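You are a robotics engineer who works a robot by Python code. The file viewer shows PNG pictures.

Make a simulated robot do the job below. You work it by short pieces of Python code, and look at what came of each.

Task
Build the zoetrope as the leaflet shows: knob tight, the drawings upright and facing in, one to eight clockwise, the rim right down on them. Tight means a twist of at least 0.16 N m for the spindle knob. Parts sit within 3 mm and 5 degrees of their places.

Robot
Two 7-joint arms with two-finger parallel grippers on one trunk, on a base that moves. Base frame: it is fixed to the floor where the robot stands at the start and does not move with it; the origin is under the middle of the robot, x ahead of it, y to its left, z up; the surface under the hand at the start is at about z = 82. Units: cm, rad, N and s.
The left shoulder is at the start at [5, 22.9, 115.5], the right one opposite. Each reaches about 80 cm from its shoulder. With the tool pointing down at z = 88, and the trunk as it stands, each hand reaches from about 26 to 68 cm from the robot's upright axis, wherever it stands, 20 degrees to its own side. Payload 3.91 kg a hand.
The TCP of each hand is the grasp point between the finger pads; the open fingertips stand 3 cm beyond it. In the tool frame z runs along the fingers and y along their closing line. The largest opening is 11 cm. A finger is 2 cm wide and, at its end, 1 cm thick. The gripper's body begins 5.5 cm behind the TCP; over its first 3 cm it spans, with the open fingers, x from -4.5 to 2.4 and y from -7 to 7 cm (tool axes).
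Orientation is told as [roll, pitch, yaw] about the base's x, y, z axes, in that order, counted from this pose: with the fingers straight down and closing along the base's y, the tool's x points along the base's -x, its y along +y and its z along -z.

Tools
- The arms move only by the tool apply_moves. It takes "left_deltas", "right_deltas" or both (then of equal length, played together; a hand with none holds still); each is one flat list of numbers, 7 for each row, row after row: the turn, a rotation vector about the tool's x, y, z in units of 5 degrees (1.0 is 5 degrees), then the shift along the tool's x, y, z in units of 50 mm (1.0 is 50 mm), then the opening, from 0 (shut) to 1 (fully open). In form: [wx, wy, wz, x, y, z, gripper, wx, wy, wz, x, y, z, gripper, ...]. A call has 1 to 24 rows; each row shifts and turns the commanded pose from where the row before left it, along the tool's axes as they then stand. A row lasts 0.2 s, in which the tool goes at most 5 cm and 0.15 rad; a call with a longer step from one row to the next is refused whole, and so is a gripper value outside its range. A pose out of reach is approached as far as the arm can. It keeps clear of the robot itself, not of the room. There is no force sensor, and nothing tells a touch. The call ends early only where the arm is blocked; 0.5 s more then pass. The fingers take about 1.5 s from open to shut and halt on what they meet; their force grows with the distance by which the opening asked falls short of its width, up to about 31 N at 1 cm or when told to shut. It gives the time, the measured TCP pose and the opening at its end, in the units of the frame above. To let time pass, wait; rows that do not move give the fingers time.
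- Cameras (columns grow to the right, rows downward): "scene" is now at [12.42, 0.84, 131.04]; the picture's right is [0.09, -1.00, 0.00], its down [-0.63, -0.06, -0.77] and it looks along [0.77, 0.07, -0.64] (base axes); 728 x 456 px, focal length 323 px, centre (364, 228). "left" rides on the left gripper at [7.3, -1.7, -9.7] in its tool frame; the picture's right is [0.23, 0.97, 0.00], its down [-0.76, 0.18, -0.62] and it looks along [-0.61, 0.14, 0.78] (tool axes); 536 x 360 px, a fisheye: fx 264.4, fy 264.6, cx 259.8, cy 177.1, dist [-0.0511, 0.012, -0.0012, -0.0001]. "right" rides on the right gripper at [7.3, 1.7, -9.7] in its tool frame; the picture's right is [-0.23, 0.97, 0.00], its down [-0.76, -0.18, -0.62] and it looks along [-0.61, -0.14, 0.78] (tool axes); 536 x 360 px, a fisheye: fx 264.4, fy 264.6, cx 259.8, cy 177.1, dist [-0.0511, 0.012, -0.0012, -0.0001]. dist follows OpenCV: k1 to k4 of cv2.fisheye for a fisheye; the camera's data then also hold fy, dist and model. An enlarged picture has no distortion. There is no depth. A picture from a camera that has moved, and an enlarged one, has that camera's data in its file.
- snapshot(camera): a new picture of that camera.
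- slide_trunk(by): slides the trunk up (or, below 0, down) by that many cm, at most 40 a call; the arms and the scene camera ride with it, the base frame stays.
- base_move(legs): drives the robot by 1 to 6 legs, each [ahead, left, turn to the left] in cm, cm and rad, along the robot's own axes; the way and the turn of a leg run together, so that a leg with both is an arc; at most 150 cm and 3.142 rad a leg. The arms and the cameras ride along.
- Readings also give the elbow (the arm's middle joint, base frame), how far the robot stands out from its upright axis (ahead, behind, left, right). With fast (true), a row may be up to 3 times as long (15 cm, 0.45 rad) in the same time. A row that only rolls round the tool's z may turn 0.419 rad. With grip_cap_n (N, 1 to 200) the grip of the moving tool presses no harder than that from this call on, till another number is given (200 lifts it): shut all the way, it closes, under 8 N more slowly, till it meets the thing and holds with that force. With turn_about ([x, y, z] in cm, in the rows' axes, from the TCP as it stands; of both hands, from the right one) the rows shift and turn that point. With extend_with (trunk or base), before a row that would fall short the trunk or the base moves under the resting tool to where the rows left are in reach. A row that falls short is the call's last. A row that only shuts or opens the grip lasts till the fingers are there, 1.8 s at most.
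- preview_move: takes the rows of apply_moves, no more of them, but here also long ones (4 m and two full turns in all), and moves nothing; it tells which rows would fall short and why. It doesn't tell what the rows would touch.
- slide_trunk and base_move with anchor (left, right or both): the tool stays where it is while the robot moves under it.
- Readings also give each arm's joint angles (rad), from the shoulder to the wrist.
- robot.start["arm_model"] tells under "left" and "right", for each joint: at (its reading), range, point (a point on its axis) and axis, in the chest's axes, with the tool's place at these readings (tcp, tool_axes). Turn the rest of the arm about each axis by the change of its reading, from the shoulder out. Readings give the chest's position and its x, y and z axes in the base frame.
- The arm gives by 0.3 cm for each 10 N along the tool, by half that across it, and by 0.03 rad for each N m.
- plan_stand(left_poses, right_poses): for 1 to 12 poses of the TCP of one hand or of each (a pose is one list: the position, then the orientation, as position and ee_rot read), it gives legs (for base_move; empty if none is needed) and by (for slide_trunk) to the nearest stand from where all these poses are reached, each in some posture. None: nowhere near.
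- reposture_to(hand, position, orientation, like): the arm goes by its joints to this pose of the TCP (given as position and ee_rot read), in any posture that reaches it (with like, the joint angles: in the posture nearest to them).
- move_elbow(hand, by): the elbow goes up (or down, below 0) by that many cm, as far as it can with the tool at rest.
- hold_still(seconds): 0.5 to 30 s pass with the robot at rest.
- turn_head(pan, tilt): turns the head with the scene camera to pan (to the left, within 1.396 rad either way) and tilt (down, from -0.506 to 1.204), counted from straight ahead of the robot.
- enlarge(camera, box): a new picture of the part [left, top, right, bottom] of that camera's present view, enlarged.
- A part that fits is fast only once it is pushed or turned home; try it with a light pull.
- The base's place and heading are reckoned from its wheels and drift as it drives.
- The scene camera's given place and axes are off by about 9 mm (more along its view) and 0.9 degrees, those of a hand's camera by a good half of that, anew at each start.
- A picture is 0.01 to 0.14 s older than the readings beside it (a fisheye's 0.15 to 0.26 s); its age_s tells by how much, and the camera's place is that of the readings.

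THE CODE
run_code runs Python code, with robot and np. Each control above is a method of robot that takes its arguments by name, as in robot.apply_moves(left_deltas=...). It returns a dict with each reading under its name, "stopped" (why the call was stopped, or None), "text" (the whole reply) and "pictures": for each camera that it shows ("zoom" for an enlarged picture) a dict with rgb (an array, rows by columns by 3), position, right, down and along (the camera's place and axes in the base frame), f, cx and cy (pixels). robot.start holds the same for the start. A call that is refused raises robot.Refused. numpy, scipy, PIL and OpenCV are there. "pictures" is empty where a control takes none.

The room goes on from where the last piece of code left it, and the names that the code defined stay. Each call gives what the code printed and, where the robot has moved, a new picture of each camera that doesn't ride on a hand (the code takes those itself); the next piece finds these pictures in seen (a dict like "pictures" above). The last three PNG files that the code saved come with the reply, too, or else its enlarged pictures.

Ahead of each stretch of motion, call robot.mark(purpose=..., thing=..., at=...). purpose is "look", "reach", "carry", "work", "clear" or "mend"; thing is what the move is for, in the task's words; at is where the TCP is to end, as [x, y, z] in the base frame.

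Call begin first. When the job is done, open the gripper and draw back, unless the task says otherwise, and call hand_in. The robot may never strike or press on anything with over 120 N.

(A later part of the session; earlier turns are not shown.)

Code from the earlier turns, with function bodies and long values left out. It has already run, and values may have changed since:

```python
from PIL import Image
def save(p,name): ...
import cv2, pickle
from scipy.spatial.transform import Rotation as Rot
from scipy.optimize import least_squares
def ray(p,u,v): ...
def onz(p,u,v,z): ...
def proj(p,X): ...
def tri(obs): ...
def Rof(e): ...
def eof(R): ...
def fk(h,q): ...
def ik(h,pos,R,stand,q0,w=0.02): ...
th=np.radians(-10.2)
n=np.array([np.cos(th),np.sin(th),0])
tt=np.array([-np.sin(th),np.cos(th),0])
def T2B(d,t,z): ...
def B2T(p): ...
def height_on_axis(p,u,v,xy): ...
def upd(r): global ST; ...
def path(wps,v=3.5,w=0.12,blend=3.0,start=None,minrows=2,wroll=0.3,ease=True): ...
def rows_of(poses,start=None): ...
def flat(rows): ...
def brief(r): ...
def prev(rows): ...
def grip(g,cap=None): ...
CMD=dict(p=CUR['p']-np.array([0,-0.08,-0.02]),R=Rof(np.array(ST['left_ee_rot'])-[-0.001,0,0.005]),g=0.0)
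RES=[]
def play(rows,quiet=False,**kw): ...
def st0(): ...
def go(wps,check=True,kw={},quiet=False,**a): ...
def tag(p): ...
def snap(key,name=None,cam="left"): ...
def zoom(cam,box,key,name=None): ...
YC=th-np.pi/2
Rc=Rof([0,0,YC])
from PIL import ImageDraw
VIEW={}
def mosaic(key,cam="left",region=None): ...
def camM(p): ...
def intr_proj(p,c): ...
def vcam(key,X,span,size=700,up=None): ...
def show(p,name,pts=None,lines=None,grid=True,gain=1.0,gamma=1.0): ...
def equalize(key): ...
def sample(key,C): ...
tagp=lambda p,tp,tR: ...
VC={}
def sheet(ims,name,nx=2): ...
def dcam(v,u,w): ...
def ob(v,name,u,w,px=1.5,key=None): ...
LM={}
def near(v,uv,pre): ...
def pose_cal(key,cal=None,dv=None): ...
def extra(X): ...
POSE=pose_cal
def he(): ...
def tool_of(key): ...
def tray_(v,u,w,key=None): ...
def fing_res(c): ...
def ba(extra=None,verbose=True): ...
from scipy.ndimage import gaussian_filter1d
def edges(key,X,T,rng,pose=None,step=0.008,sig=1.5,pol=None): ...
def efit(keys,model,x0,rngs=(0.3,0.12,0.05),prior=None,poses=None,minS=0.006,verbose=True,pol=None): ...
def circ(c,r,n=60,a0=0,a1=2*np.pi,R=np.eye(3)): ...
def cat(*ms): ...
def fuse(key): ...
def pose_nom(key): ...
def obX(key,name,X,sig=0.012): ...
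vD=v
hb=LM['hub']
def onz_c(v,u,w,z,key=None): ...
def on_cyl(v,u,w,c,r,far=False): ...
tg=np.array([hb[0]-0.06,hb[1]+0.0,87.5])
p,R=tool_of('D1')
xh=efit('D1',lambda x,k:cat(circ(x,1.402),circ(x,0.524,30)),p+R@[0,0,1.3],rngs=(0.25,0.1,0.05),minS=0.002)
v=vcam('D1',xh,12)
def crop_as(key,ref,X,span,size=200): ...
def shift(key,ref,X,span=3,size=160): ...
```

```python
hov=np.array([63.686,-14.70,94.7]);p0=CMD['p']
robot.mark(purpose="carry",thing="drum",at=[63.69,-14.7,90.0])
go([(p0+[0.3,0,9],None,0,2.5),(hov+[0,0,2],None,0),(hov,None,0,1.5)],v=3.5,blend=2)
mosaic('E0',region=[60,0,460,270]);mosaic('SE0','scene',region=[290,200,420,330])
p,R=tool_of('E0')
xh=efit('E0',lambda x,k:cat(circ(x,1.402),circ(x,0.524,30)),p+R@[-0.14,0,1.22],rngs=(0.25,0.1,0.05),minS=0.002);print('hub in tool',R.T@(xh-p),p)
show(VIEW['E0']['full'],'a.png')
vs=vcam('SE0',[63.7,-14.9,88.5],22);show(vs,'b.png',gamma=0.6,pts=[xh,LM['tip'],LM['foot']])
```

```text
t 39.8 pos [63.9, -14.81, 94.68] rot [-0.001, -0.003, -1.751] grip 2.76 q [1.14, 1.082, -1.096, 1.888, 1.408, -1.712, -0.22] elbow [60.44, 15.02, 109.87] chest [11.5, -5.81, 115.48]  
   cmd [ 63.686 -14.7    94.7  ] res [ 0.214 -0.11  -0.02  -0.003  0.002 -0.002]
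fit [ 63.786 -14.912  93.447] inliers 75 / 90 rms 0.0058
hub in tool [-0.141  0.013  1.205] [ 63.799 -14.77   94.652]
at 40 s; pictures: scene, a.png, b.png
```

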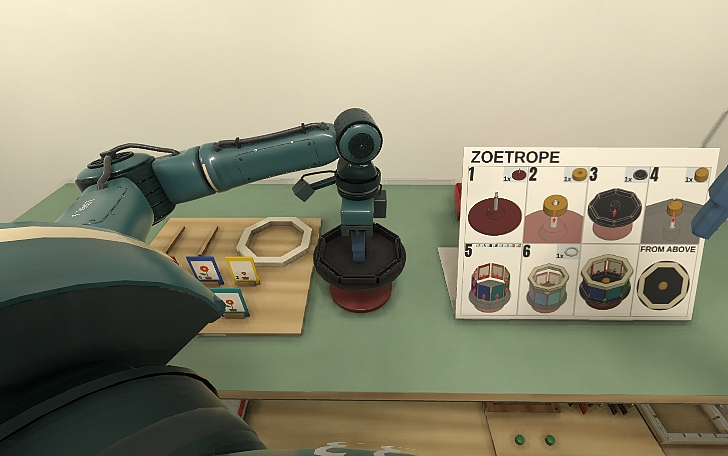

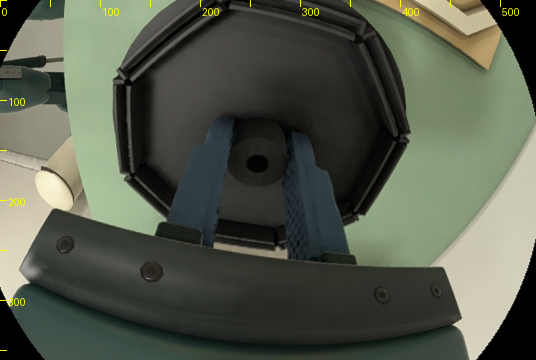

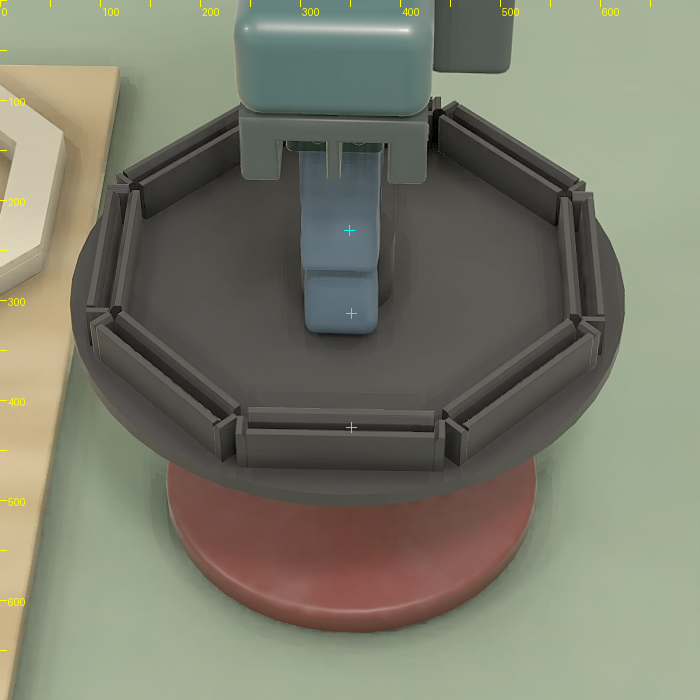

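```python
xd=efit('E0',lambda x,k:circ(xh+R@[0,0,x[0]],x[1],120,R=R),[2.05,8.35],rngs=(0.25,0.1,0.05))
xd2=efit('SE0',lambda x,k:cat(circ(x,xd[1],40,th+1.0,th+2.1),circ(x,xd[1],40,th-2.1,th-1.0),circ(x-[0,0,0.4],xd[1],40,th+2.3,th+4.0)),xh-[0,0,xd[0]],rngs=(0.25,0.1,0.05))
for k in ('SC0','SD0','SE0'):
    efit(k,lambda x,k:cat(circ([x[0],x[1],82.85],x[2],20,th+1.5,th+2.0),circ([x[0],x[1],82.85],x[2],20,th-2.0,th-1.5),circ([x[0],x[1],82.2],x[2],30,th+2.4,th+3.9)),[63.7,-14.9,6.3],rngs=(0.25,0.1,0.05))
print(shift('SE0','SA1',LM['tfr']),shift('SE0','SA1',LM['tnr']))
v=vcam('E0',LM['tfr'],6,350);v2_=vcam('E0',LM['ro2'],6,350);sheet([show(v,None,pts=[LM['tfr']]),show(v2_,None,pts=[LM['ro2'],LM['ri2']])],'a.png')
```

```text
fit [2.    8.415] inliers 55 / 120 rms 0.0113
fit [ 63.837 -14.83   91.197] inliers 103 / 120 rms 0.0106
fit [ 63.59  -14.925   6.16 ] inliers 68 / 70 rms 0.0063
fit [ 63.582 -14.919   6.16 ] inliers 69 / 70 rms 0.0073
fit [ 63.592 -14.923   6.153] inliers 60 / 70 rms 0.008
(array([-0.006,  0.023], dtype=float32), 0.97) (array([ 0.02 , -0.134], dtype=float32), 0.97)
at 40 s; pictures: a.png
```

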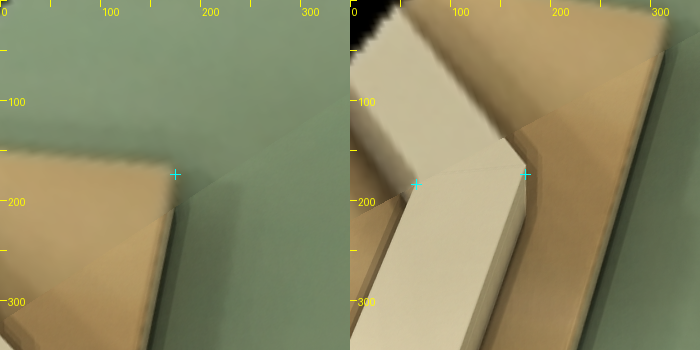

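```python
p0=CMD['p']+[-0.07,-0.06,0]
go([(p0-[0,0,0.5],None,0,0.5),(np.array([p0[0],p0[1],90.0]),None,0,0.8)],v=0.8)
mosaic('E1',region=[100,0,420,230])
p,R=tool_of('E1')
xh=efit('E1',lambda x,k:cat(circ(x,1.402)),p+R@[-0.14,0,1.22],rngs=(0.25,0.1,0.05),minS=0.002);print('hub in tool',R.T@(xh-p),p)
v=vcam('E1',xh,12);show(v,'a.png',gamma=0.6,lines=[circ(xh,1.402)[0]])
```

```text
t 41.9 pos [63.75, -14.87, 90.12] rot [0.001, -0.005, -1.749] grip 2.76 q [1.054, 1.075, -1.133, 1.871, 1.335, -1.614, -0.229] elbow [59.93, 14.88, 108.08] chest [11.51, -5.82, 115.48]  
   cmd [ 63.616 -14.76   90.   ] res [ 0.134 -0.11   0.12  -0.005 -0.    -0.   ]
fit [ 63.681 -14.981  88.861] inliers 49 / 60 rms 0.0066
hub in tool [-0.145  0.013  1.214] [ 63.696 -14.831  90.074]
at 42 s; pictures: scene, a.png
```

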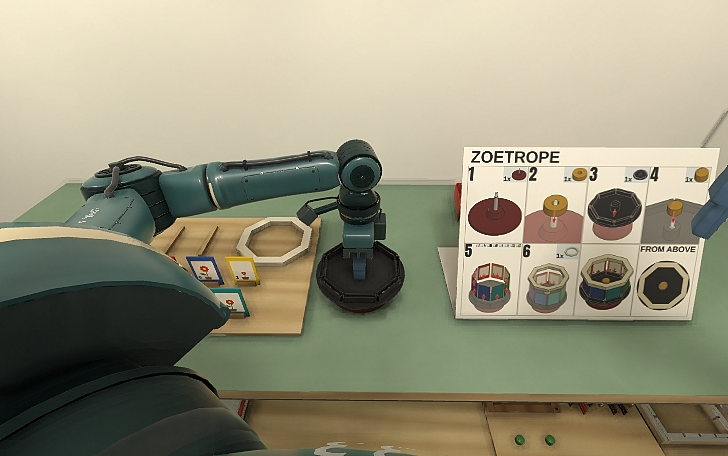

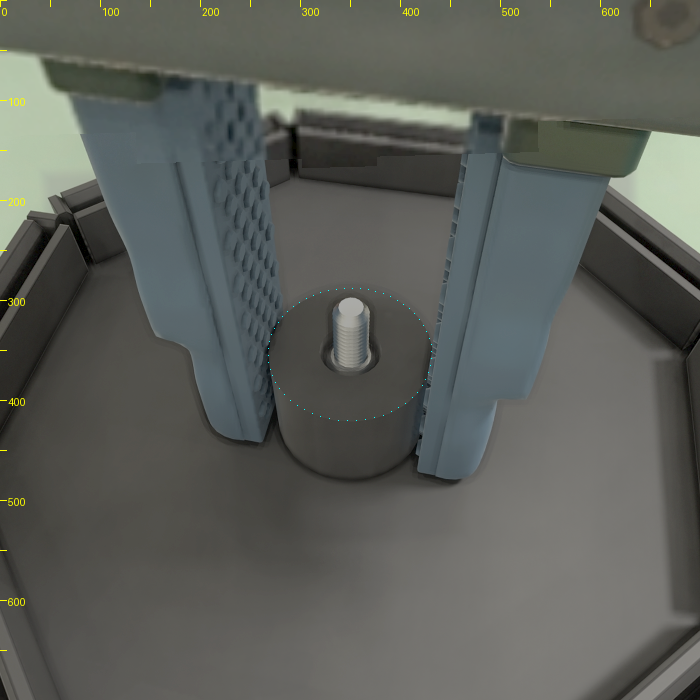

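```python
kn=onz_c(VC['b'],82,202,84.0);print(kn,B2T(kn))
robot.mark(purpose="clear",thing="drum",at=[63.6,-14.8,96.0])
grip(0.38)
Rk=Rof([0,0,th])
robot.mark(purpose="reach",thing="spindle knob",at=[float(kn[0]),float(kn[1]),86.2])
p0=CMD['p']
go([(p0+[0,0,6.5],Rof([0,0,YC+0.1]),0.38),(np.array([kn[0],kn[1]-6,97]),Rof([0,0,th-0.1]),0.38),(np.array([kn[0],kn[1],95.5]),Rk,0.38)],v=4,w=0.14)
mosaic('F0',region=[60,0,460,270]);mosaic('SF0','scene',region=[180,200,420,330])
show(VIEW['F0']['full'],'a.png')
v=vcam('F0',kn,9);show(v,'b.png',pts=[kn]);VC['F0']=v
vs=vcam('SF0',[63.7,-14.9,87.5],20);show(vs,'c.png',gamma=0.6,pts=[LM['tip']]);VC['SF0']=vs
```

```text
[65.797 18.566 84.   ] [15.169 29.924 84.   ]
t 42.7 pos [63.79, -14.63, 90.07] rot [-0.001, -0.003, -1.749] grip 4.23 q [1.052, 1.077, -1.133, 1.871, 1.337, -1.613, -0.23] elbow [59.99, 15.28, 108.45] chest [11.49, -5.81, 115.48]  
   cmd [ 63.616 -14.76   90.   ] res [ 0.174  0.13   0.07  -0.003  0.002 -0.   ]
t 46.2 pos [65.89, 18.38, 95.52] rot [-0.005, 0.005, -0.174] grip 4.23 q [1.03, 2.108, -1.318, 1.984, 1.74, -1.265, 0.492] elbow [41.96, 34.72, 123.41] chest [11.49, -5.82, 115.5]  
   cmd [65.797 18.566 95.5  ] res [ 0.093 -0.186  0.02  -0.004  0.006  0.004]
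at 46 s; pictures: scene, a.png, b.png, c.png
```

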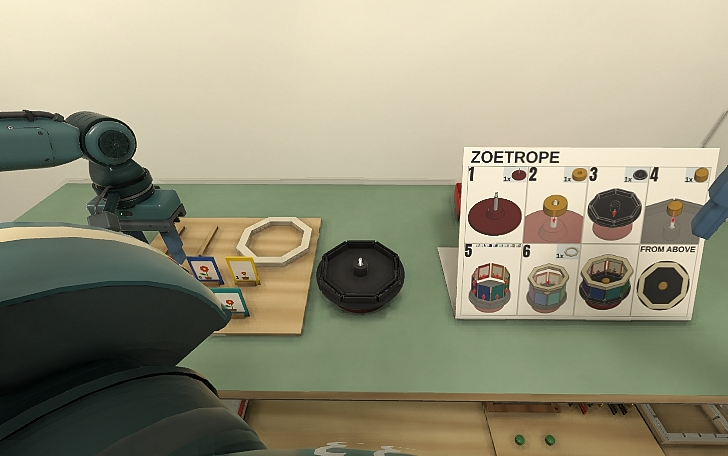

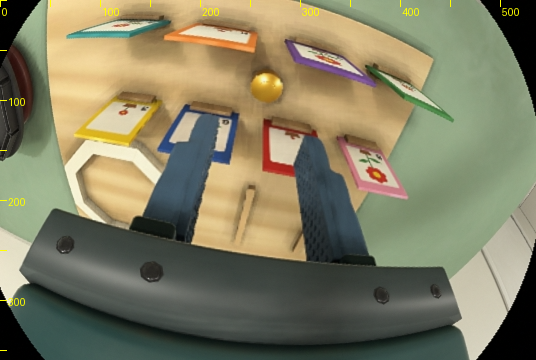

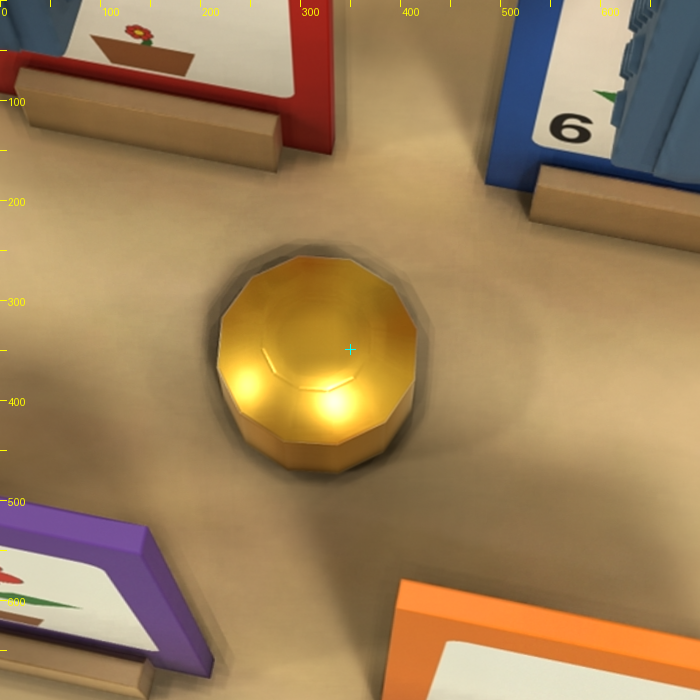

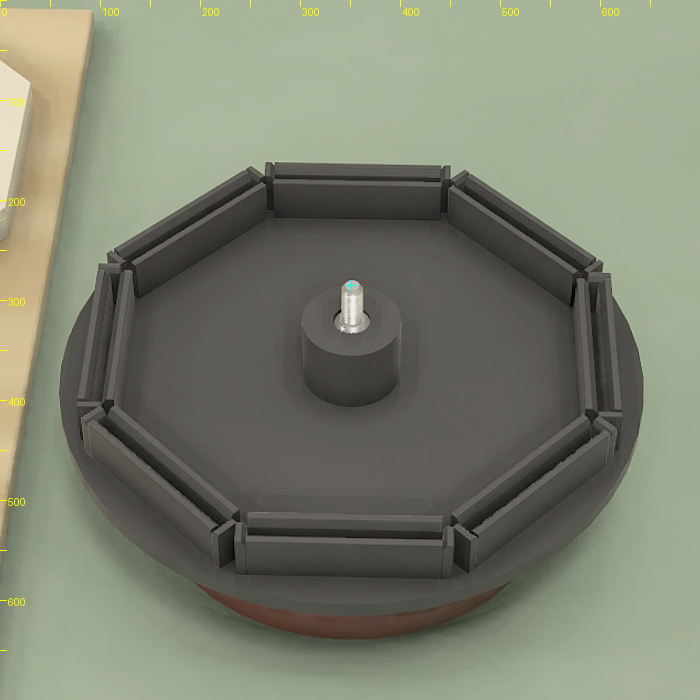

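```python
def poly(c,r,N,ph,m=6,R=np.eye(3),sides=None,lo=0.15,hi=0.85):
    """r = circumradius, ph = angle of vertex 0"""
    a=ph+2*np.pi*np.arange(N+1)/N;V=np.stack([np.cos(a),np.sin(a),0*a],1)*r;P=[];T=[]
    for k in (sides if sides is not None else range(N)):
        k%=N;u=np.linspace(lo,hi,m)[:,None];P.append(V[k]*(1-u)+V[k+1]*u);t=V[k+1]-V[k];T.append(np.tile(t/np.linalg.norm(t),(m,1)))
    return np.array(c)+np.concatenate(P)@R.T,np.concatenate(T)@R.T
v=VC['F0'];tv=[(300,255),(350,259),(393,285),(417,329),(415,380),(388,423),(340,445),(285,443),(241,413),(217,368),(221,317),(251,277)]
for z in (84.2,84.6,85.0):
    Q=np.array([onz_c(v,*uv,z) for uv in tv]);c=Q.mean(0);r_=np.linalg.norm(Q-c,axis=1).mean();an=np.angle(np.exp(12j*np.arctan2(*(Q-c)[:,1::-1].T)).mean())/12
    print(z,c,r_,np.degrees(an),'bottom r',np.linalg.norm((onz_c(v,328,474,82.77)-c)[:2]))
a=vcam('L1',c,7);show(a,'a.png',pts=[c]);
b=vcam('F0',T2B(15,37,87),22,up=n);show(b,'b.png');VC['F0l']=b
b=vcam('F0',T2B(15,21,87),22,up=n);show(b,'c.png');VC['F0r']=b
```

```text
84.2 [65.732 18.969 84.2  ] 1.3047812527079568 14.063346404027683 bottom r 1.2762609976568757
84.6 [65.594 18.955 84.6  ] 1.2787608962095336 14.063346404027785 bottom r 1.1378324947175442
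85.0 [65.456 18.941 85.   ] 1.252740539711105 14.063346404027772 bottom r 0.9994234923001827
at 46 s; pictures: a.png, b.png, c.png
```

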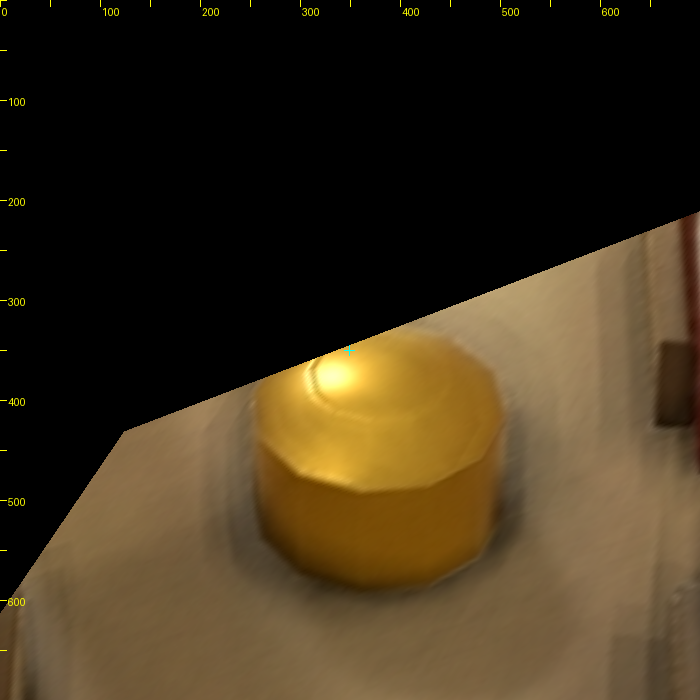

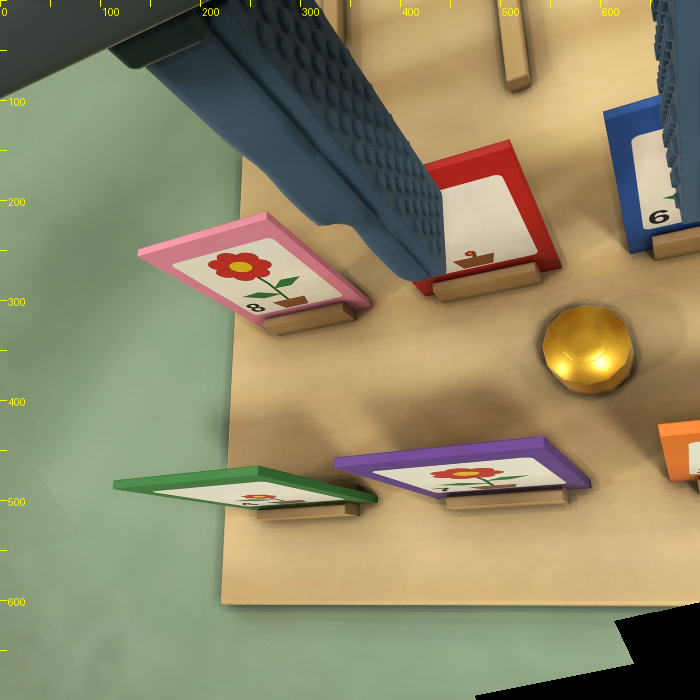

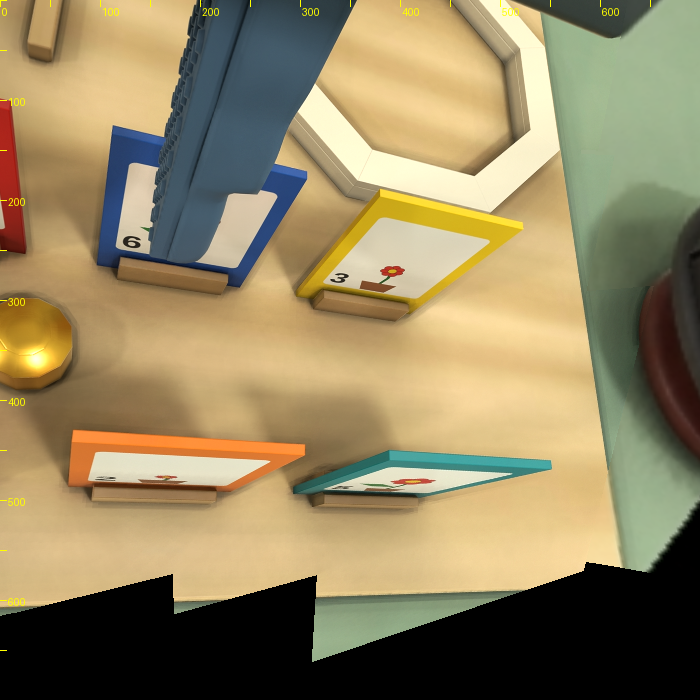

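```python
kn=np.array([65.73,18.97,84.18]);Rk=Rof([0,0,np.radians(-1.0)])
tg=np.array([kn[0]-0.05,kn[1]+0.1,86.05])
robot.mark(purpose="reach",thing="spindle knob",at=[float(x) for x in tg])
go([(tg+[0,0,6.5],Rk,0.36),(tg,Rk,0.36,2)],v=3)
mosaic('F1',region=[170,50,370,200])
p,R=tool_of('F1')
v=vcam('F1',kn,7);VC['F1']=v;show(v,'a.png',lines=[poly(kn,1.3,12,np.radians(14))[0]]);print(R.T@(kn-p))
```

```text
t 47.9 pos [65.9, 19.17, 85.88] rot [-0.004, 0.005, -0.023] grip 3.97 q [0.984, 1.986, -1.576, 1.916, 1.623, -0.983, 0.672] elbow [45.56, 33.56, 121.41] chest [11.64, -5.99, 115.57]  
   cmd [65.68 19.07 86.05] res [ 0.22   0.1   -0.17  -0.004  0.005 -0.006]
[ 0.062 -0.172  1.784]
at 48 s; pictures: scene, a.png
```

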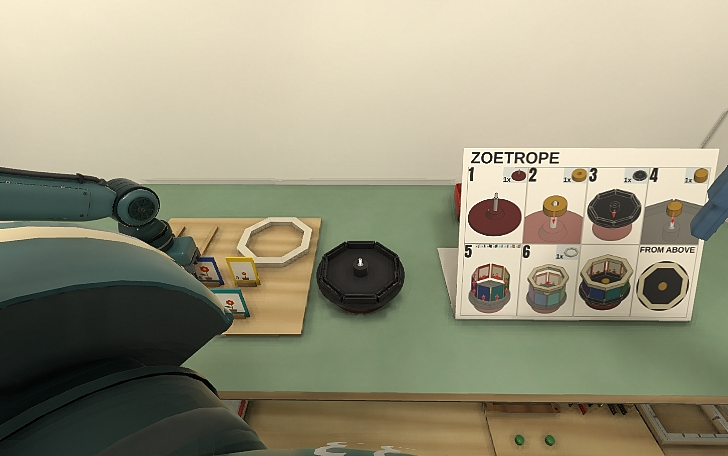

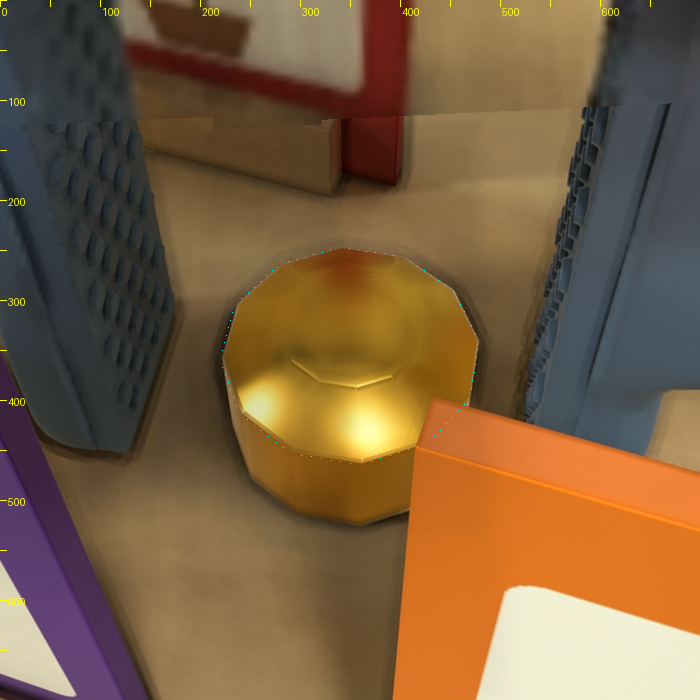

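```python
xk=efit('F1',lambda x,k:poly([x[0],x[1],kn[2]],x[2],12,x[3]),[kn[0],kn[1],1.3,np.radians(14)],rngs=(0.08,0.04))
e=R.T@(np.array([xk[0],xk[1],kn[2]])-p);print(e)
go([(CMD['p']+CMD['R']@[e[0],e[1],0],None,0.3)],v=1.0)
grip(0.0)
mosaic('F2',region=[190,70,340,200])
p,R=tool_of('F2')
def knobfit(key,t0=(0,0,1.8),ph=None,show_=None):
    p,R=tool_of(key)
    x=efit(key,lambda x,k:poly(p+R@x[:3],1.288,12,x[3],R=R),[*t0,np.radians(15) if ph is None else ph],rngs=(0.12,0.05),verbose=False)
    if show_: show(vcam(key,p+R@x[:3],7),show_,lines=[poly(p+R@x[:3],1.288,12,x[3],R=R)[0]])
    print('knob in tool',x[:3],np.degrees(x[3]));return x
xk=knobfit('F2',show_='a.png')
```

```text
fit [65.737 18.962  1.287  0.253] inliers 61 / 72 rms 0.0071
[ 0.055 -0.18   1.784]
t 48.6 pos [65.84, 18.91, 86.09] rot [-0.002, 0.003, -0.014] grip 3.24 q [0.983, 1.988, -1.573, 1.925, 1.62, -0.984, 0.688] elbow [45.52, 34.01, 121.52] chest [11.63, -5.99, 115.57]  
   cmd [65.622 18.891 86.05 ] res [ 0.218  0.019  0.04  -0.002  0.003  0.003]
t 49.2 pos [65.84, 18.91, 86.08] rot [-0.002, 0.005, -0.014] grip 2.45 q [0.983, 1.988, -1.573, 1.925, 1.62, -0.984, 0.688] elbow [45.52, 34.01, 121.52] chest [11.64, -5.99, 115.57]  
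   cmd [65.622 18.891 86.05 ] res [ 0.218  0.019  0.03  -0.002  0.005  0.003]
knob in tool [-0.079 -0.021  1.695] 16.053698315155913
at 49 s; pictures: scene, a.png
```

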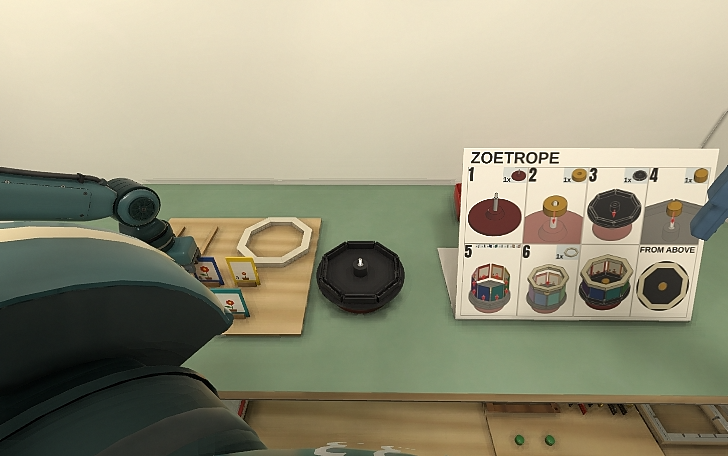

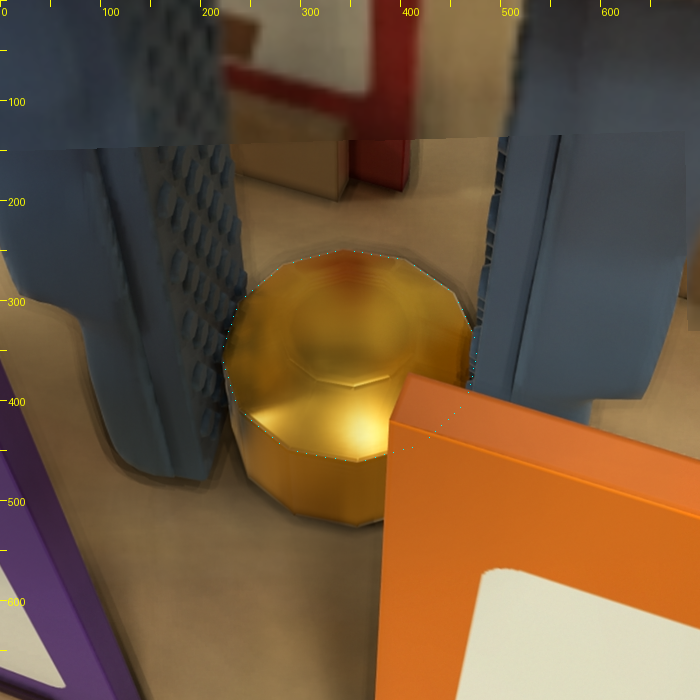

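```python
def recal_cmd(res):
    P=np.array([r[0] for r in res]);E=np.array([r[1] for r in res]);c=P.mean(0)
    def f(x): return np.r_[((E[:,:3]-x[:3]-np.cross(x[3:],P-c))/0.09).ravel(),((E[:,3:]-x[3:])/0.002).ravel()]
    s=least_squares(f,np.zeros(6),loss='soft_l1');x=s.x;print('offset',x,'left over sd',(s.fun[:3*len(P)].reshape(-1,3)*0.09).std(0),(s.fun[3*len(P):].reshape(-1,3)*0.002).std(0))
    Ro=Rot.from_rotvec(x[3:]).as_matrix();CMD['p']=c+x[:3]+Ro@(CMD['p']-c);CMD['R']=Ro@CMD['R']
    for V in VIEW.values():
        p=V['full']
        if 'cp' in p: p['cp']=c+x[:3]+Ro@(p['cp']-c);p['cR']=Ro@p['cR'];p.pop('fused',None)
    for i,(q,e) in enumerate(RES):
        q2=c+x[:3]+Ro@(q-c);RES[i]=(q2,np.r_[e[:3]-(q2-q),e[3:]-x[3:]])
recal_cmd(RES);ba(extra)
for k in ('tip','foot','hub','tnr'): print(k,LM[k])
ax=np.array([63.69,-14.92]);Rs0=Rof([0,0,np.radians(72)])
hov=np.r_[ax,94.1]-Rs0@[-0.04,-0.02,0];p0=CMD['p']
robot.mark(purpose="carry",thing="spindle knob",at=[63.7,-14.9,92.8])
go([(p0+[0,0,9.5],Rk,0,2.5),(hov+[0,0,2],Rs0,0),(hov,Rs0,0,1.5)],v=3.5,blend=1.5,w=0.14)
mosaic('G0',region=[60,0,460,270]);mosaic('SG0','scene',region=[290,200,420,330])
xk=knobfit('G0')
v=vcam('G0',[*ax,89.5],12);show(v,'a.png',gamma=0.7,pts=[[*ax,88.8],[*ax,90.12]])
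vs=vcam('SG0',[*ax,90],12);show(vs,'b.png',gamma=0.7,pts=[[*ax,88.8],[*ax,90.12]])
```

```text
offset [ 0.097 -0.009 -0.    -0.003  0.002 -0.001] left over sd [0.088 0.091 0.099] [0.001 0.002 0.003]
left [ 0.203 -0.185  1.047 -0.001 -0.004 -0.011] sd [0.041 0.042 0.073 0.002 0.003 0.002]
scene [-0.37   0.47  -1.667  0.002 -0.007 -0.002] sd [0.224 0.255 0.2   0.004 0.003 0.003]
rms 0.5998195250727216 [] fingers [-0.08  -0.016 -0.04   0.006 -0.139 -0.38   0.244  0.331 -0.058  0.48   0.252  0.086  0.098 -0.527 -0.301 -0.397 -0.748  0.233]
tip [ 63.718 -14.948  90.097]
foot [ 63.716 -14.952  84.889]
hub [79.364 22.42  86.211]
tnr [54.588 -3.147 82.726]
t 53.1 pos [63.62, -14.93, 94.02] rot [-0.003, -0.003, 1.253] grip 2.43 q [1.094, 1.063, -1.058, 1.888, 1.379, -1.726, 2.789] elbow [60.28, 14.62, 108.73] chest [11.52, -6.1, 115.5]  
   cmd [ 63.659 -14.952  94.1  ] res [-0.039  0.022 -0.08   0.002 -0.004 -0.004]
knob in tool [-0.048 -0.011  1.629] 15.251871402515128
at 53 s; pictures: scene, a.png, b.png
```

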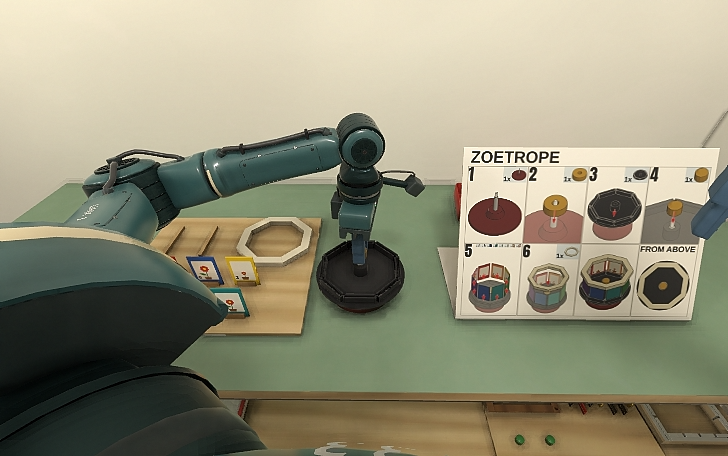

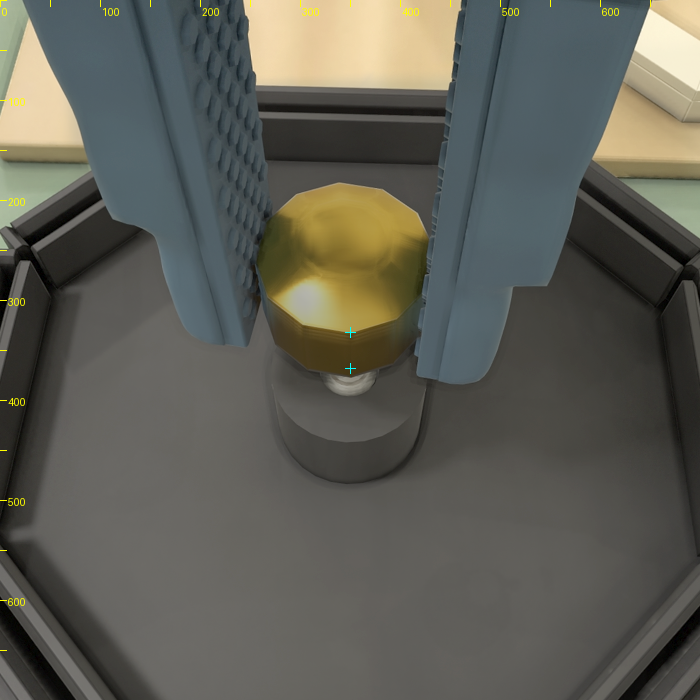

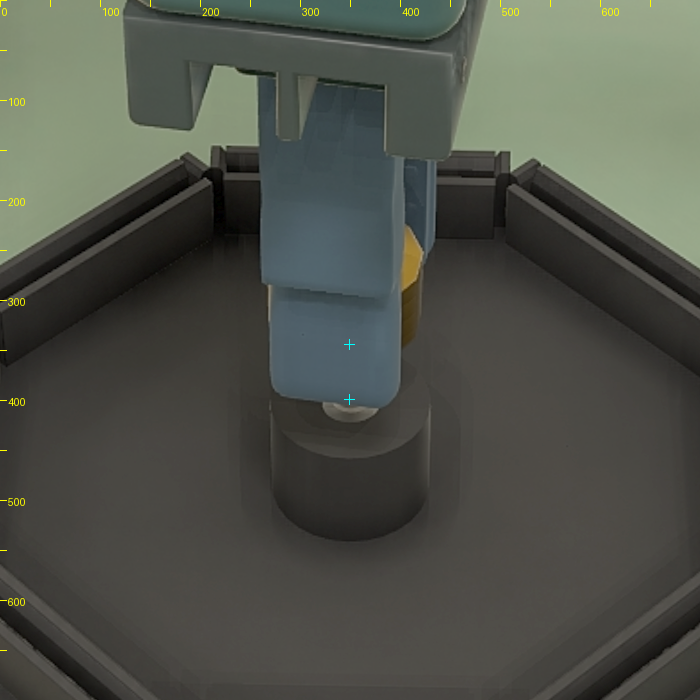

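```python
p,R=tool_of('G0');o,_=POSE('G0');az=np.arctan2(o[1]-ax[1],o[0]-ax[0])
xh=efit('G0',lambda x,k:cat(circ(x,1.402,40,az-1.6,az+1.6),circ(x-[0,0,2.03],1.402,30,az-1.2,az+1.2)),[*ax,88.75],rngs=(0.15,0.06),minS=0.002,prior=lambda x:[(x[2]-88.72)/0.01])
K=p+R@xk[:3];print('knob',K,'offset',K[:2]-xh[:2],'table',(K-xh)@n,(K-xh)@tt)
xs=efit('SF0',lambda x,k:cat(circ([x[0],x[1],88.72],x[2],60)),[*ax,1.4],rngs=(0.15,0.06),minS=0.002)
show(v,'a.png',gamma=0.6,lines=[circ(xh,1.402)[0],circ(xh-[0,0,2.03],1.402)[0],circ(xh,0.524)[0]])
```

```text
fit [ 63.66  -14.997  88.991] inliers 57 / 71 rms 0.0099
knob [ 63.595 -14.934  92.443] offset [-0.065  0.063] table -0.0750299446758419 0.050178085683383916
fit [ 63.747 -14.939   1.398] inliers 49 / 60 rms 0.0038
at 53 s; pictures: a.png
```

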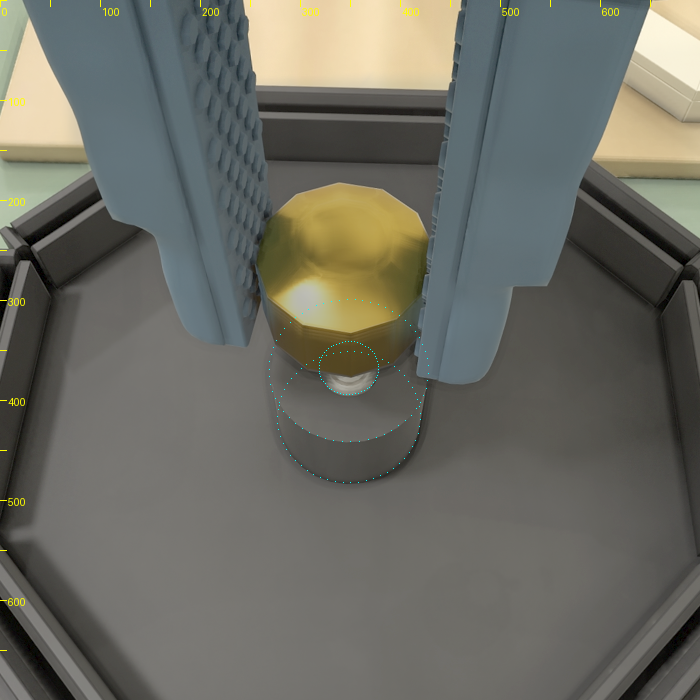

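```python
p0=CMD['p']+0.075*n-0.065*tt
go([(p0-[0,0,0.35],None,0,0.35),(p0-[0,0,1.2],None,0,0.4)],v=0.4)
mosaic('G1',region=[110,0,410,230])
xk1=knobfit('G1')
def hubfit(key,z0=88.9,name=None):
    p,R=tool_of(key);o,_=POSE(key);az=np.arctan2(o[1]-ax[1],o[0]-ax[0])
    m=lambda x,k:cat(circ(x,1.402,40,az-1.3,az+1.3),circ(x-[0,0,2.03],1.402,30,az-1.2,az+1.2))
    x=efit(key,m,[*ax,z0],rngs=(0.2,0.08,0.05),minS=0.002,prior=lambda x:(x[:2]-p[:2])/0.003,verbose=True)
    if name: show(vcam(key,[*ax,89.5],10),name,gamma=0.6,lines=[m(x,key)[0]])
    print('hub top in tool',R.T@(x-p));return x
hubfit('G0');hubfit('G1',name='a.png')
```

```text
t 54.6 pos [63.75, -15.11, 92.8] rot [-0.005, -0.001, 1.253] grip 2.43 q [1.073, 1.059, -1.066, 1.876, 1.36, -1.698, 2.78] elbow [60.22, 14.61, 108.37] chest [11.49, -6.1, 115.5]  
   cmd [ 63.721 -15.029  92.9  ] res [ 0.029 -0.081 -0.1   -0.001 -0.005 -0.004]
knob in tool [-0.049 -0.014  1.634] 15.509044044295061
fit [ 63.66  -14.979  88.952] inliers 64 / 72 rms 0.0101
hub top in tool [-0.015 -0.072  5.12 ]
fit [ 63.677 -15.118  89.113] inliers 55 / 72 rms 0.0109
hub top in tool [0.008 0.022 3.749]
at 55 s; pictures: scene, a.png
```

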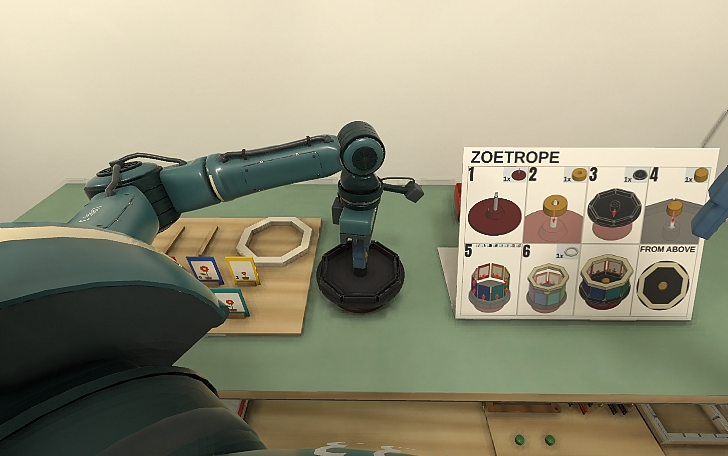

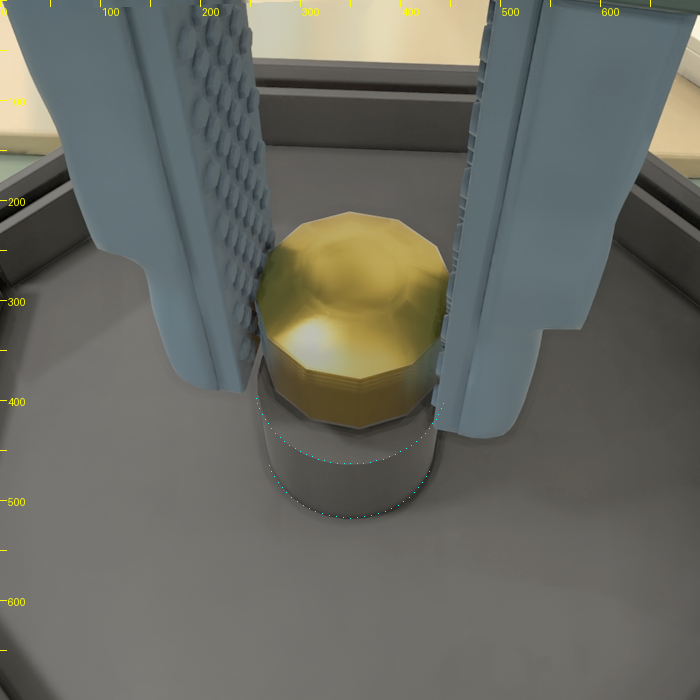

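```python
vs=VC['SF0'];c=np.array([63.747,-14.939,88.72]);zf=88.72-2.05
def pol(X,c,ph): d=(X-c);u=np.array([np.cos(ph),np.sin(ph),0]);w=np.array([-u[1],u[0],0]);return np.array([d@u,d@w,X[2]])
A=onz_c(vs,275,217,zf);B=onz_c(vs,440,219,zf);ph=np.arctan2(*(A-B)[1::-1])-np.pi/2;print('phase',np.degrees(ph))
print('far inner foot',pol(A,c,ph),pol(B,c,ph));print('near outer foot',pol(onz_c(vs,246,573,zf),c,ph),pol(onz_c(vs,443,576,zf),c,ph))
for h in (1.2,1.3,1.4): print(h,pol(onz_c(vs,275,181,zf+h),c,ph),pol(onz_c(vs,247,536,zf+h),c,ph))
# rectified top-down pictures of the slots at the wall's top
def ortho(key,c,ph,a0,a1,w0,w1,z,res=0.01):
    o,M=POSE(key);u=np.array([np.cos(ph),np.sin(ph),0]);w=np.array([-u[1],u[0],0])
    Aa,Ww=np.meshgrid(np.arange(a1,a0,-res),np.arange(w1,w0,-res),indexing='ij');X=np.array([c[0],c[1],z])+Aa.reshape(-1,1)*u+Ww.reshape(-1,1)*w
    return sample(key,(X-o)@M).reshape(*Aa.shape,3)
def strips(key,c,ph,z,ks,name,gamma=0.5,gain=2.0):
    ims=[]
    for k in ks:
        I=ortho(key,c,ph+k*np.pi/4,6.0,8.0,-3.5,3.5,z);im=Image.fromarray((255*np.clip(I*gain/255,0,1)**gamma).astype(np.uint8));d=ImageDraw.Draw(im)
        for a in np.arange(6.0,8.01,0.1): y=(8-a)*100;d.line([345,y,355 if round(a*10)%5 else 365,y],fill=(255,255,0))
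        for w in np.arange(-3,3.1,1): x=(3.5-w)*100;d.line([x,0,x,8],fill=(255,255,0))
        d.text((3,3),f'{key} k={k}',fill=(255,255,0));ims.append(im)
    sheet(ims,name,nx=1)
strips('D0',LM['hub'],ph,86.21-2.05+1.3,[0,1,2,3],'a.png')
strips('D0',LM['hub'],ph,86.21-2.05+1.3,[4,5,6,7],'b.png')
```

```text
phase -9.032586718839385
far inner foot [ 6.457  2.474 86.67 ] [ 6.457 -2.63  86.67 ]
near outer foot [-7.456  2.654 86.67 ] [-7.463 -2.558 86.67 ]
1.2 [ 6.779  2.458 87.87 ] [-7.171  2.6   87.87 ]
1.3 [ 6.666  2.45  87.97 ] [-7.252  2.593 87.97 ]
1.4 [ 6.554  2.443 88.07 ] [-7.333  2.585 88.07 ]
at 55 s; pictures: a.png, b.png
```

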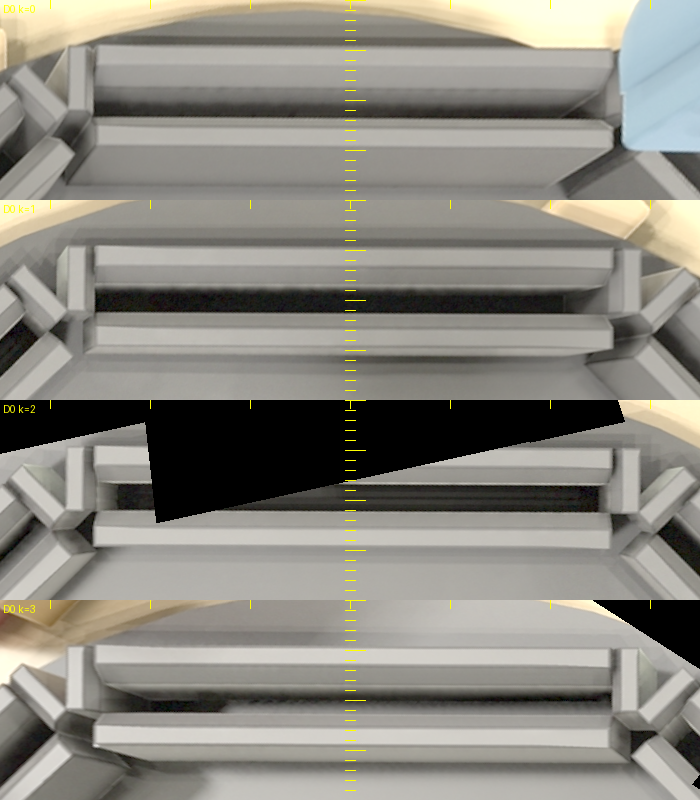

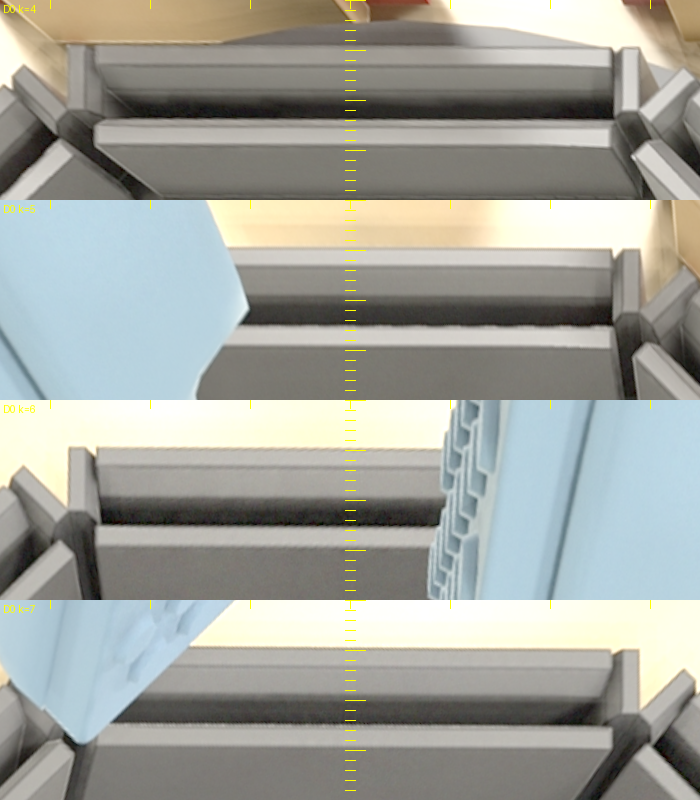

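```python
DM=dict(a=[6.54,6.72,7.35,7.52],Lw=2.58,Ls=2.85)
def drum_edges(x,dm=None,R=np.eye(3),m=10,ks=range(8)):
    """x: centre xy, z of wall tops, phase"""
    dm=dm or DM;P=[];T=[]
    for k in ks:
        ph=x[3]+k*np.pi/4;u=np.array([np.cos(ph),np.sin(ph),0]);w=np.array([-u[1],u[0],0])
        for a in dm['a']:
            P.append(a*u+np.linspace(-2.3,2.3,m)[:,None]*w);T.append(np.tile(w,(m,1)))
        for sg in (-1,1):
            aa=np.array([7.1,7.25,7.4])[:,None];P.append(aa*u+sg*dm['Ls']*w);T.append(np.tile(u,(3,1)))
            aa=np.array([dm['a'][0]+.09,dm['a'][3]-.09])[:,None];P.append(aa*u+sg*dm['Lw']*w);T.append(np.tile(u,(2,1)))
    return np.array(x[:3])+np.concatenate(P)@R.T,np.concatenate(T)@R.T
hb=LM['hub']
mk=lambda x:dict(a=x[4:8],Lw=x[8],Ls=x[9])
x=efit('D0',lambda x,k:drum_edges(x,mk(x)),[hb[0],hb[1],85.46,ph-0.004,6.54,6.72,7.35,7.52,2.58,2.85],rngs=(0.07,0.05,0.04),minS=0.002,prior=lambda x:[(x[2]-85.46)/0.0001])
for z in (85.3,85.4,85.5,85.6):
    y=efit('D0',lambda x,k:drum_edges([x[0],x[1],z,x[2]],dict(a=np.array(x0a:=[6.54,6.72,7.35,7.52])*x[3],Lw=2.58*x[3],Ls=2.85*x[3])),[x[0],x[1],x[3],1.0],rngs=(0.07,0.04),minS=0.002,verbose=False)
    print(z,y,'centre minus hub',y[:2]-hb[:2])
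print(hb)
```

```text
fit [79.36  22.418 85.46  -0.162  6.551  6.72   7.354  7.534  2.586  2.857] inliers 342 / 401 rms 0.0092
85.3 [79.344 22.36  -0.162  1.01 ] centre minus hub [-0.02 -0.06]
85.4 [79.353 22.395 -0.162  1.004] centre minus hub [-0.011 -0.025]
85.5 [79.363 22.43  -0.163  0.999] centre minus hub [-0.001  0.01 ]
85.6 [79.373 22.467 -0.163  0.993] centre minus hub [0.008 0.047]
[79.364 22.42  86.211]
at 55 s; pictures: none, as the robot has not moved
```

```python
DM=dict(a=[6.548,6.717,7.35,7.53],Lw=2.585,Ls=2.856);HT=0.74
from scipy.optimize import minimize
def profiles(key,x,rng=0.6,pose=None):
    X,T=drum_edges(x);o,M=pose or POSE(key);c=(X-o)@M;d=c/np.linalg.norm(c,axis=1)[:,None];nn=np.cross(d,T@M);nn/=np.linalg.norm(nn,axis=1)[:,None]
    s=np.arange(-rng,rng+1e-9,0.015);C=c[:,None]+s[None,:,None]*nn[:,None]
    I=sample(key,C.reshape(-1,3)).reshape(len(X),len(s),3);g=np.abs(gaussian_filter1d(np.log(I.mean(2)+8),1.5,axis=1,order=1))
    dark=(I.max(2)-I.min(2)).mean(1)<25
    return c,nn,s,np.minimum(g,0.02)*dark[:,None],o,M
def drumfit(key,x0,free_z=True,coarse=True,verbose=True,dph=0.03,name=None):
    x=np.array(x0,float)
    if coarse:
        c,nn,s,g,o,M=profiles(key,x);i=np.arange(len(c));dist=np.linalg.norm(c,axis=1)
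        def off(y):
            c2=(drum_edges(y)[0]-o)@M;return (c2*nn).sum(1)*dist/np.linalg.norm(c2,axis=1)
        J=np.stack([(off(x+np.eye(4)[k]*1e-3)-off(x))/1e-3 for k in range(4)],1)
        g2=gaussian_filter1d(g,1.5,axis=1);gr=np.arange(-0.3,0.301,0.05)
        G=np.array(np.meshgrid(gr,gr,gr if free_z else [0.],np.arange(-dph,dph+1e-9,0.01))).reshape(4,-1).T
        idx=np.clip(np.round((G@J.T-s[0])/0.015).astype(int),0,len(s)-1);sc=g2[i[None],idx].sum(1);x=x+G[sc.argmax()]
    z0=x[2]
    x=efit(key,lambda y,k:drum_edges(y),x,rngs=(0.06,0.04),minS=0.002,verbose=verbose,prior=None if free_z else (lambda y:[(y[2]-z0)/1e-5]))
    if name: show(vcam(key,x[:3],19),name,gamma=0.55,lines=[drum_edges(x,m=25)[0]])
    return x
for k in ('E1','G0','G1'):
    x=drumfit(k,[*ax,88.05,ph],name='a.png' if k=='G1' else None);p,R=tool_of(k);print(k,'hub top in tool',R.T@(x[:3]+[0,0,HT]-p))
for k in ('SF0','SG0'): drumfit(k,[*ax,88.0,ph])
```

```text
fit [ 63.7   -14.981  88.18   -0.162] inliers 306 / 400 rms 0.0096
E1 hub top in tool [-0.144  0.005  1.175]
fit [ 63.679 -14.897  88.029  -0.165] inliers 343 / 400 rms 0.01
G0 hub top in tool [-0.098 -0.063  5.303]
fit [ 63.702 -14.921  87.946  -0.162] inliers 340 / 400 rms 0.011
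G1 hub top in tool [-0.186  0.062  4.176]
fit [ 63.957 -14.966  87.803  -0.167] inliers 344 / 400 rms 0.0122
fit [ 63.966 -14.957  87.793  -0.167] inliers 346 / 400 rms 0.012
at 55 s; pictures: a.png
```

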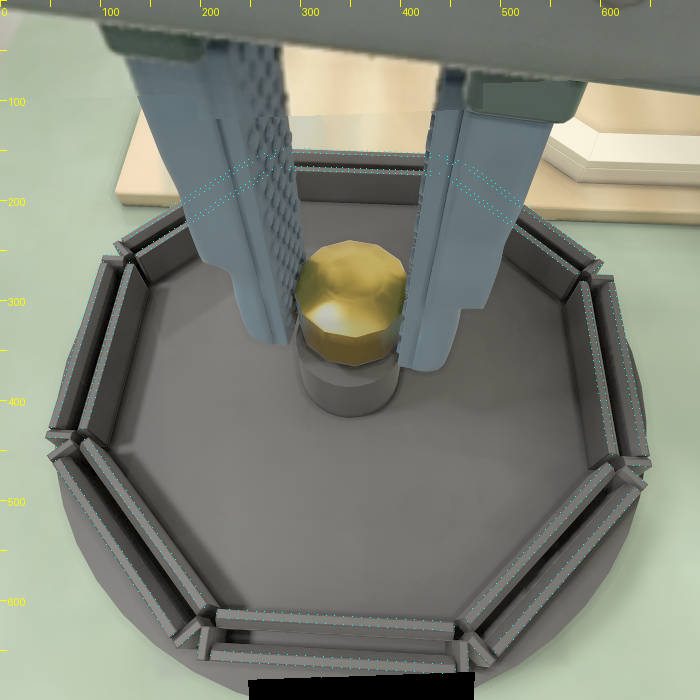

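```python
def knobfit(key,t0=(-0.11,0,1.73),ph=None,show_=None,verbose=True):
    p,R=tool_of(key)
    x=efit(key,lambda x,k:poly(p+R@x[:3],1.3,12,x[3],R=R),[*t0,np.radians(15) if ph is None else ph],rngs=(0.12,0.05),verbose=False)
    if show_: show(vcam(key,p+R@x[:3],7),show_,lines=[poly(p+R@x[:3],1.3,12,x[3],R=R)[0]])
    if verbose: print('knob in tool',x[:3],np.degrees(x[3]))
    return x
DR=np.array([63.70,-14.92,88.0,-0.163])
def state(key,name=None,t0=(-0.11,0,1.73),dph=0.03,kph=None):
    global DR
    mosaic(key,region=[110,0,410,230]);xk=knobfit(key,t0,kph);x=drumfit(key,DR,dph=dph);p,R=tool_of(key);h=R.T@(x[:3]+[0,0,HT]-p);DR[3]=x[3]
    print('hub top in tool',h,'knob rim above hub',round(h[2]-xk[2],3),'lateral',xk[:2]-h[:2])
    if name: show(vcam(key,[*ax,89],13),name,gamma=0.6,lines=[drum_edges(x,m=25)[0],poly(p+R@xk[:3],1.3,12,xk[3],R=R)[0]])
    return xk,h
robot.mark(purpose="work",thing="spindle knob",at=[63.7,-14.95,92.0])
go([(CMD['p']+CMD['R']@[-0.07,0.06,0.3],None,0)],v=0.3)
xk,h=state('G2','a.png')
```

```text
t 55.4 pos [63.67, -15.15, 92.8] rot [-0.004, 0.004, 1.251] grip 2.43 q [1.068, 1.066, -1.065, 1.881, 1.36, -1.689, 2.779] elbow [60.39, 15.09, 108.7] chest [11.49, -6.13, 115.5]  
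   cmd [ 63.685 -14.944  92.6  ] res [-0.015 -0.206  0.2   -0.005 -0.003 -0.006]
knob in tool [-0.111 -0.001  1.729] 15.473053656492299
fit [ 63.645 -14.97   87.93   -0.165] inliers 340 / 400 rms 0.0114
hub top in tool [-0.133  0.019  4.053] knob rim above hub 2.323 lateral [ 0.022 -0.02 ]
at 55 s; pictures: scene, a.png
```

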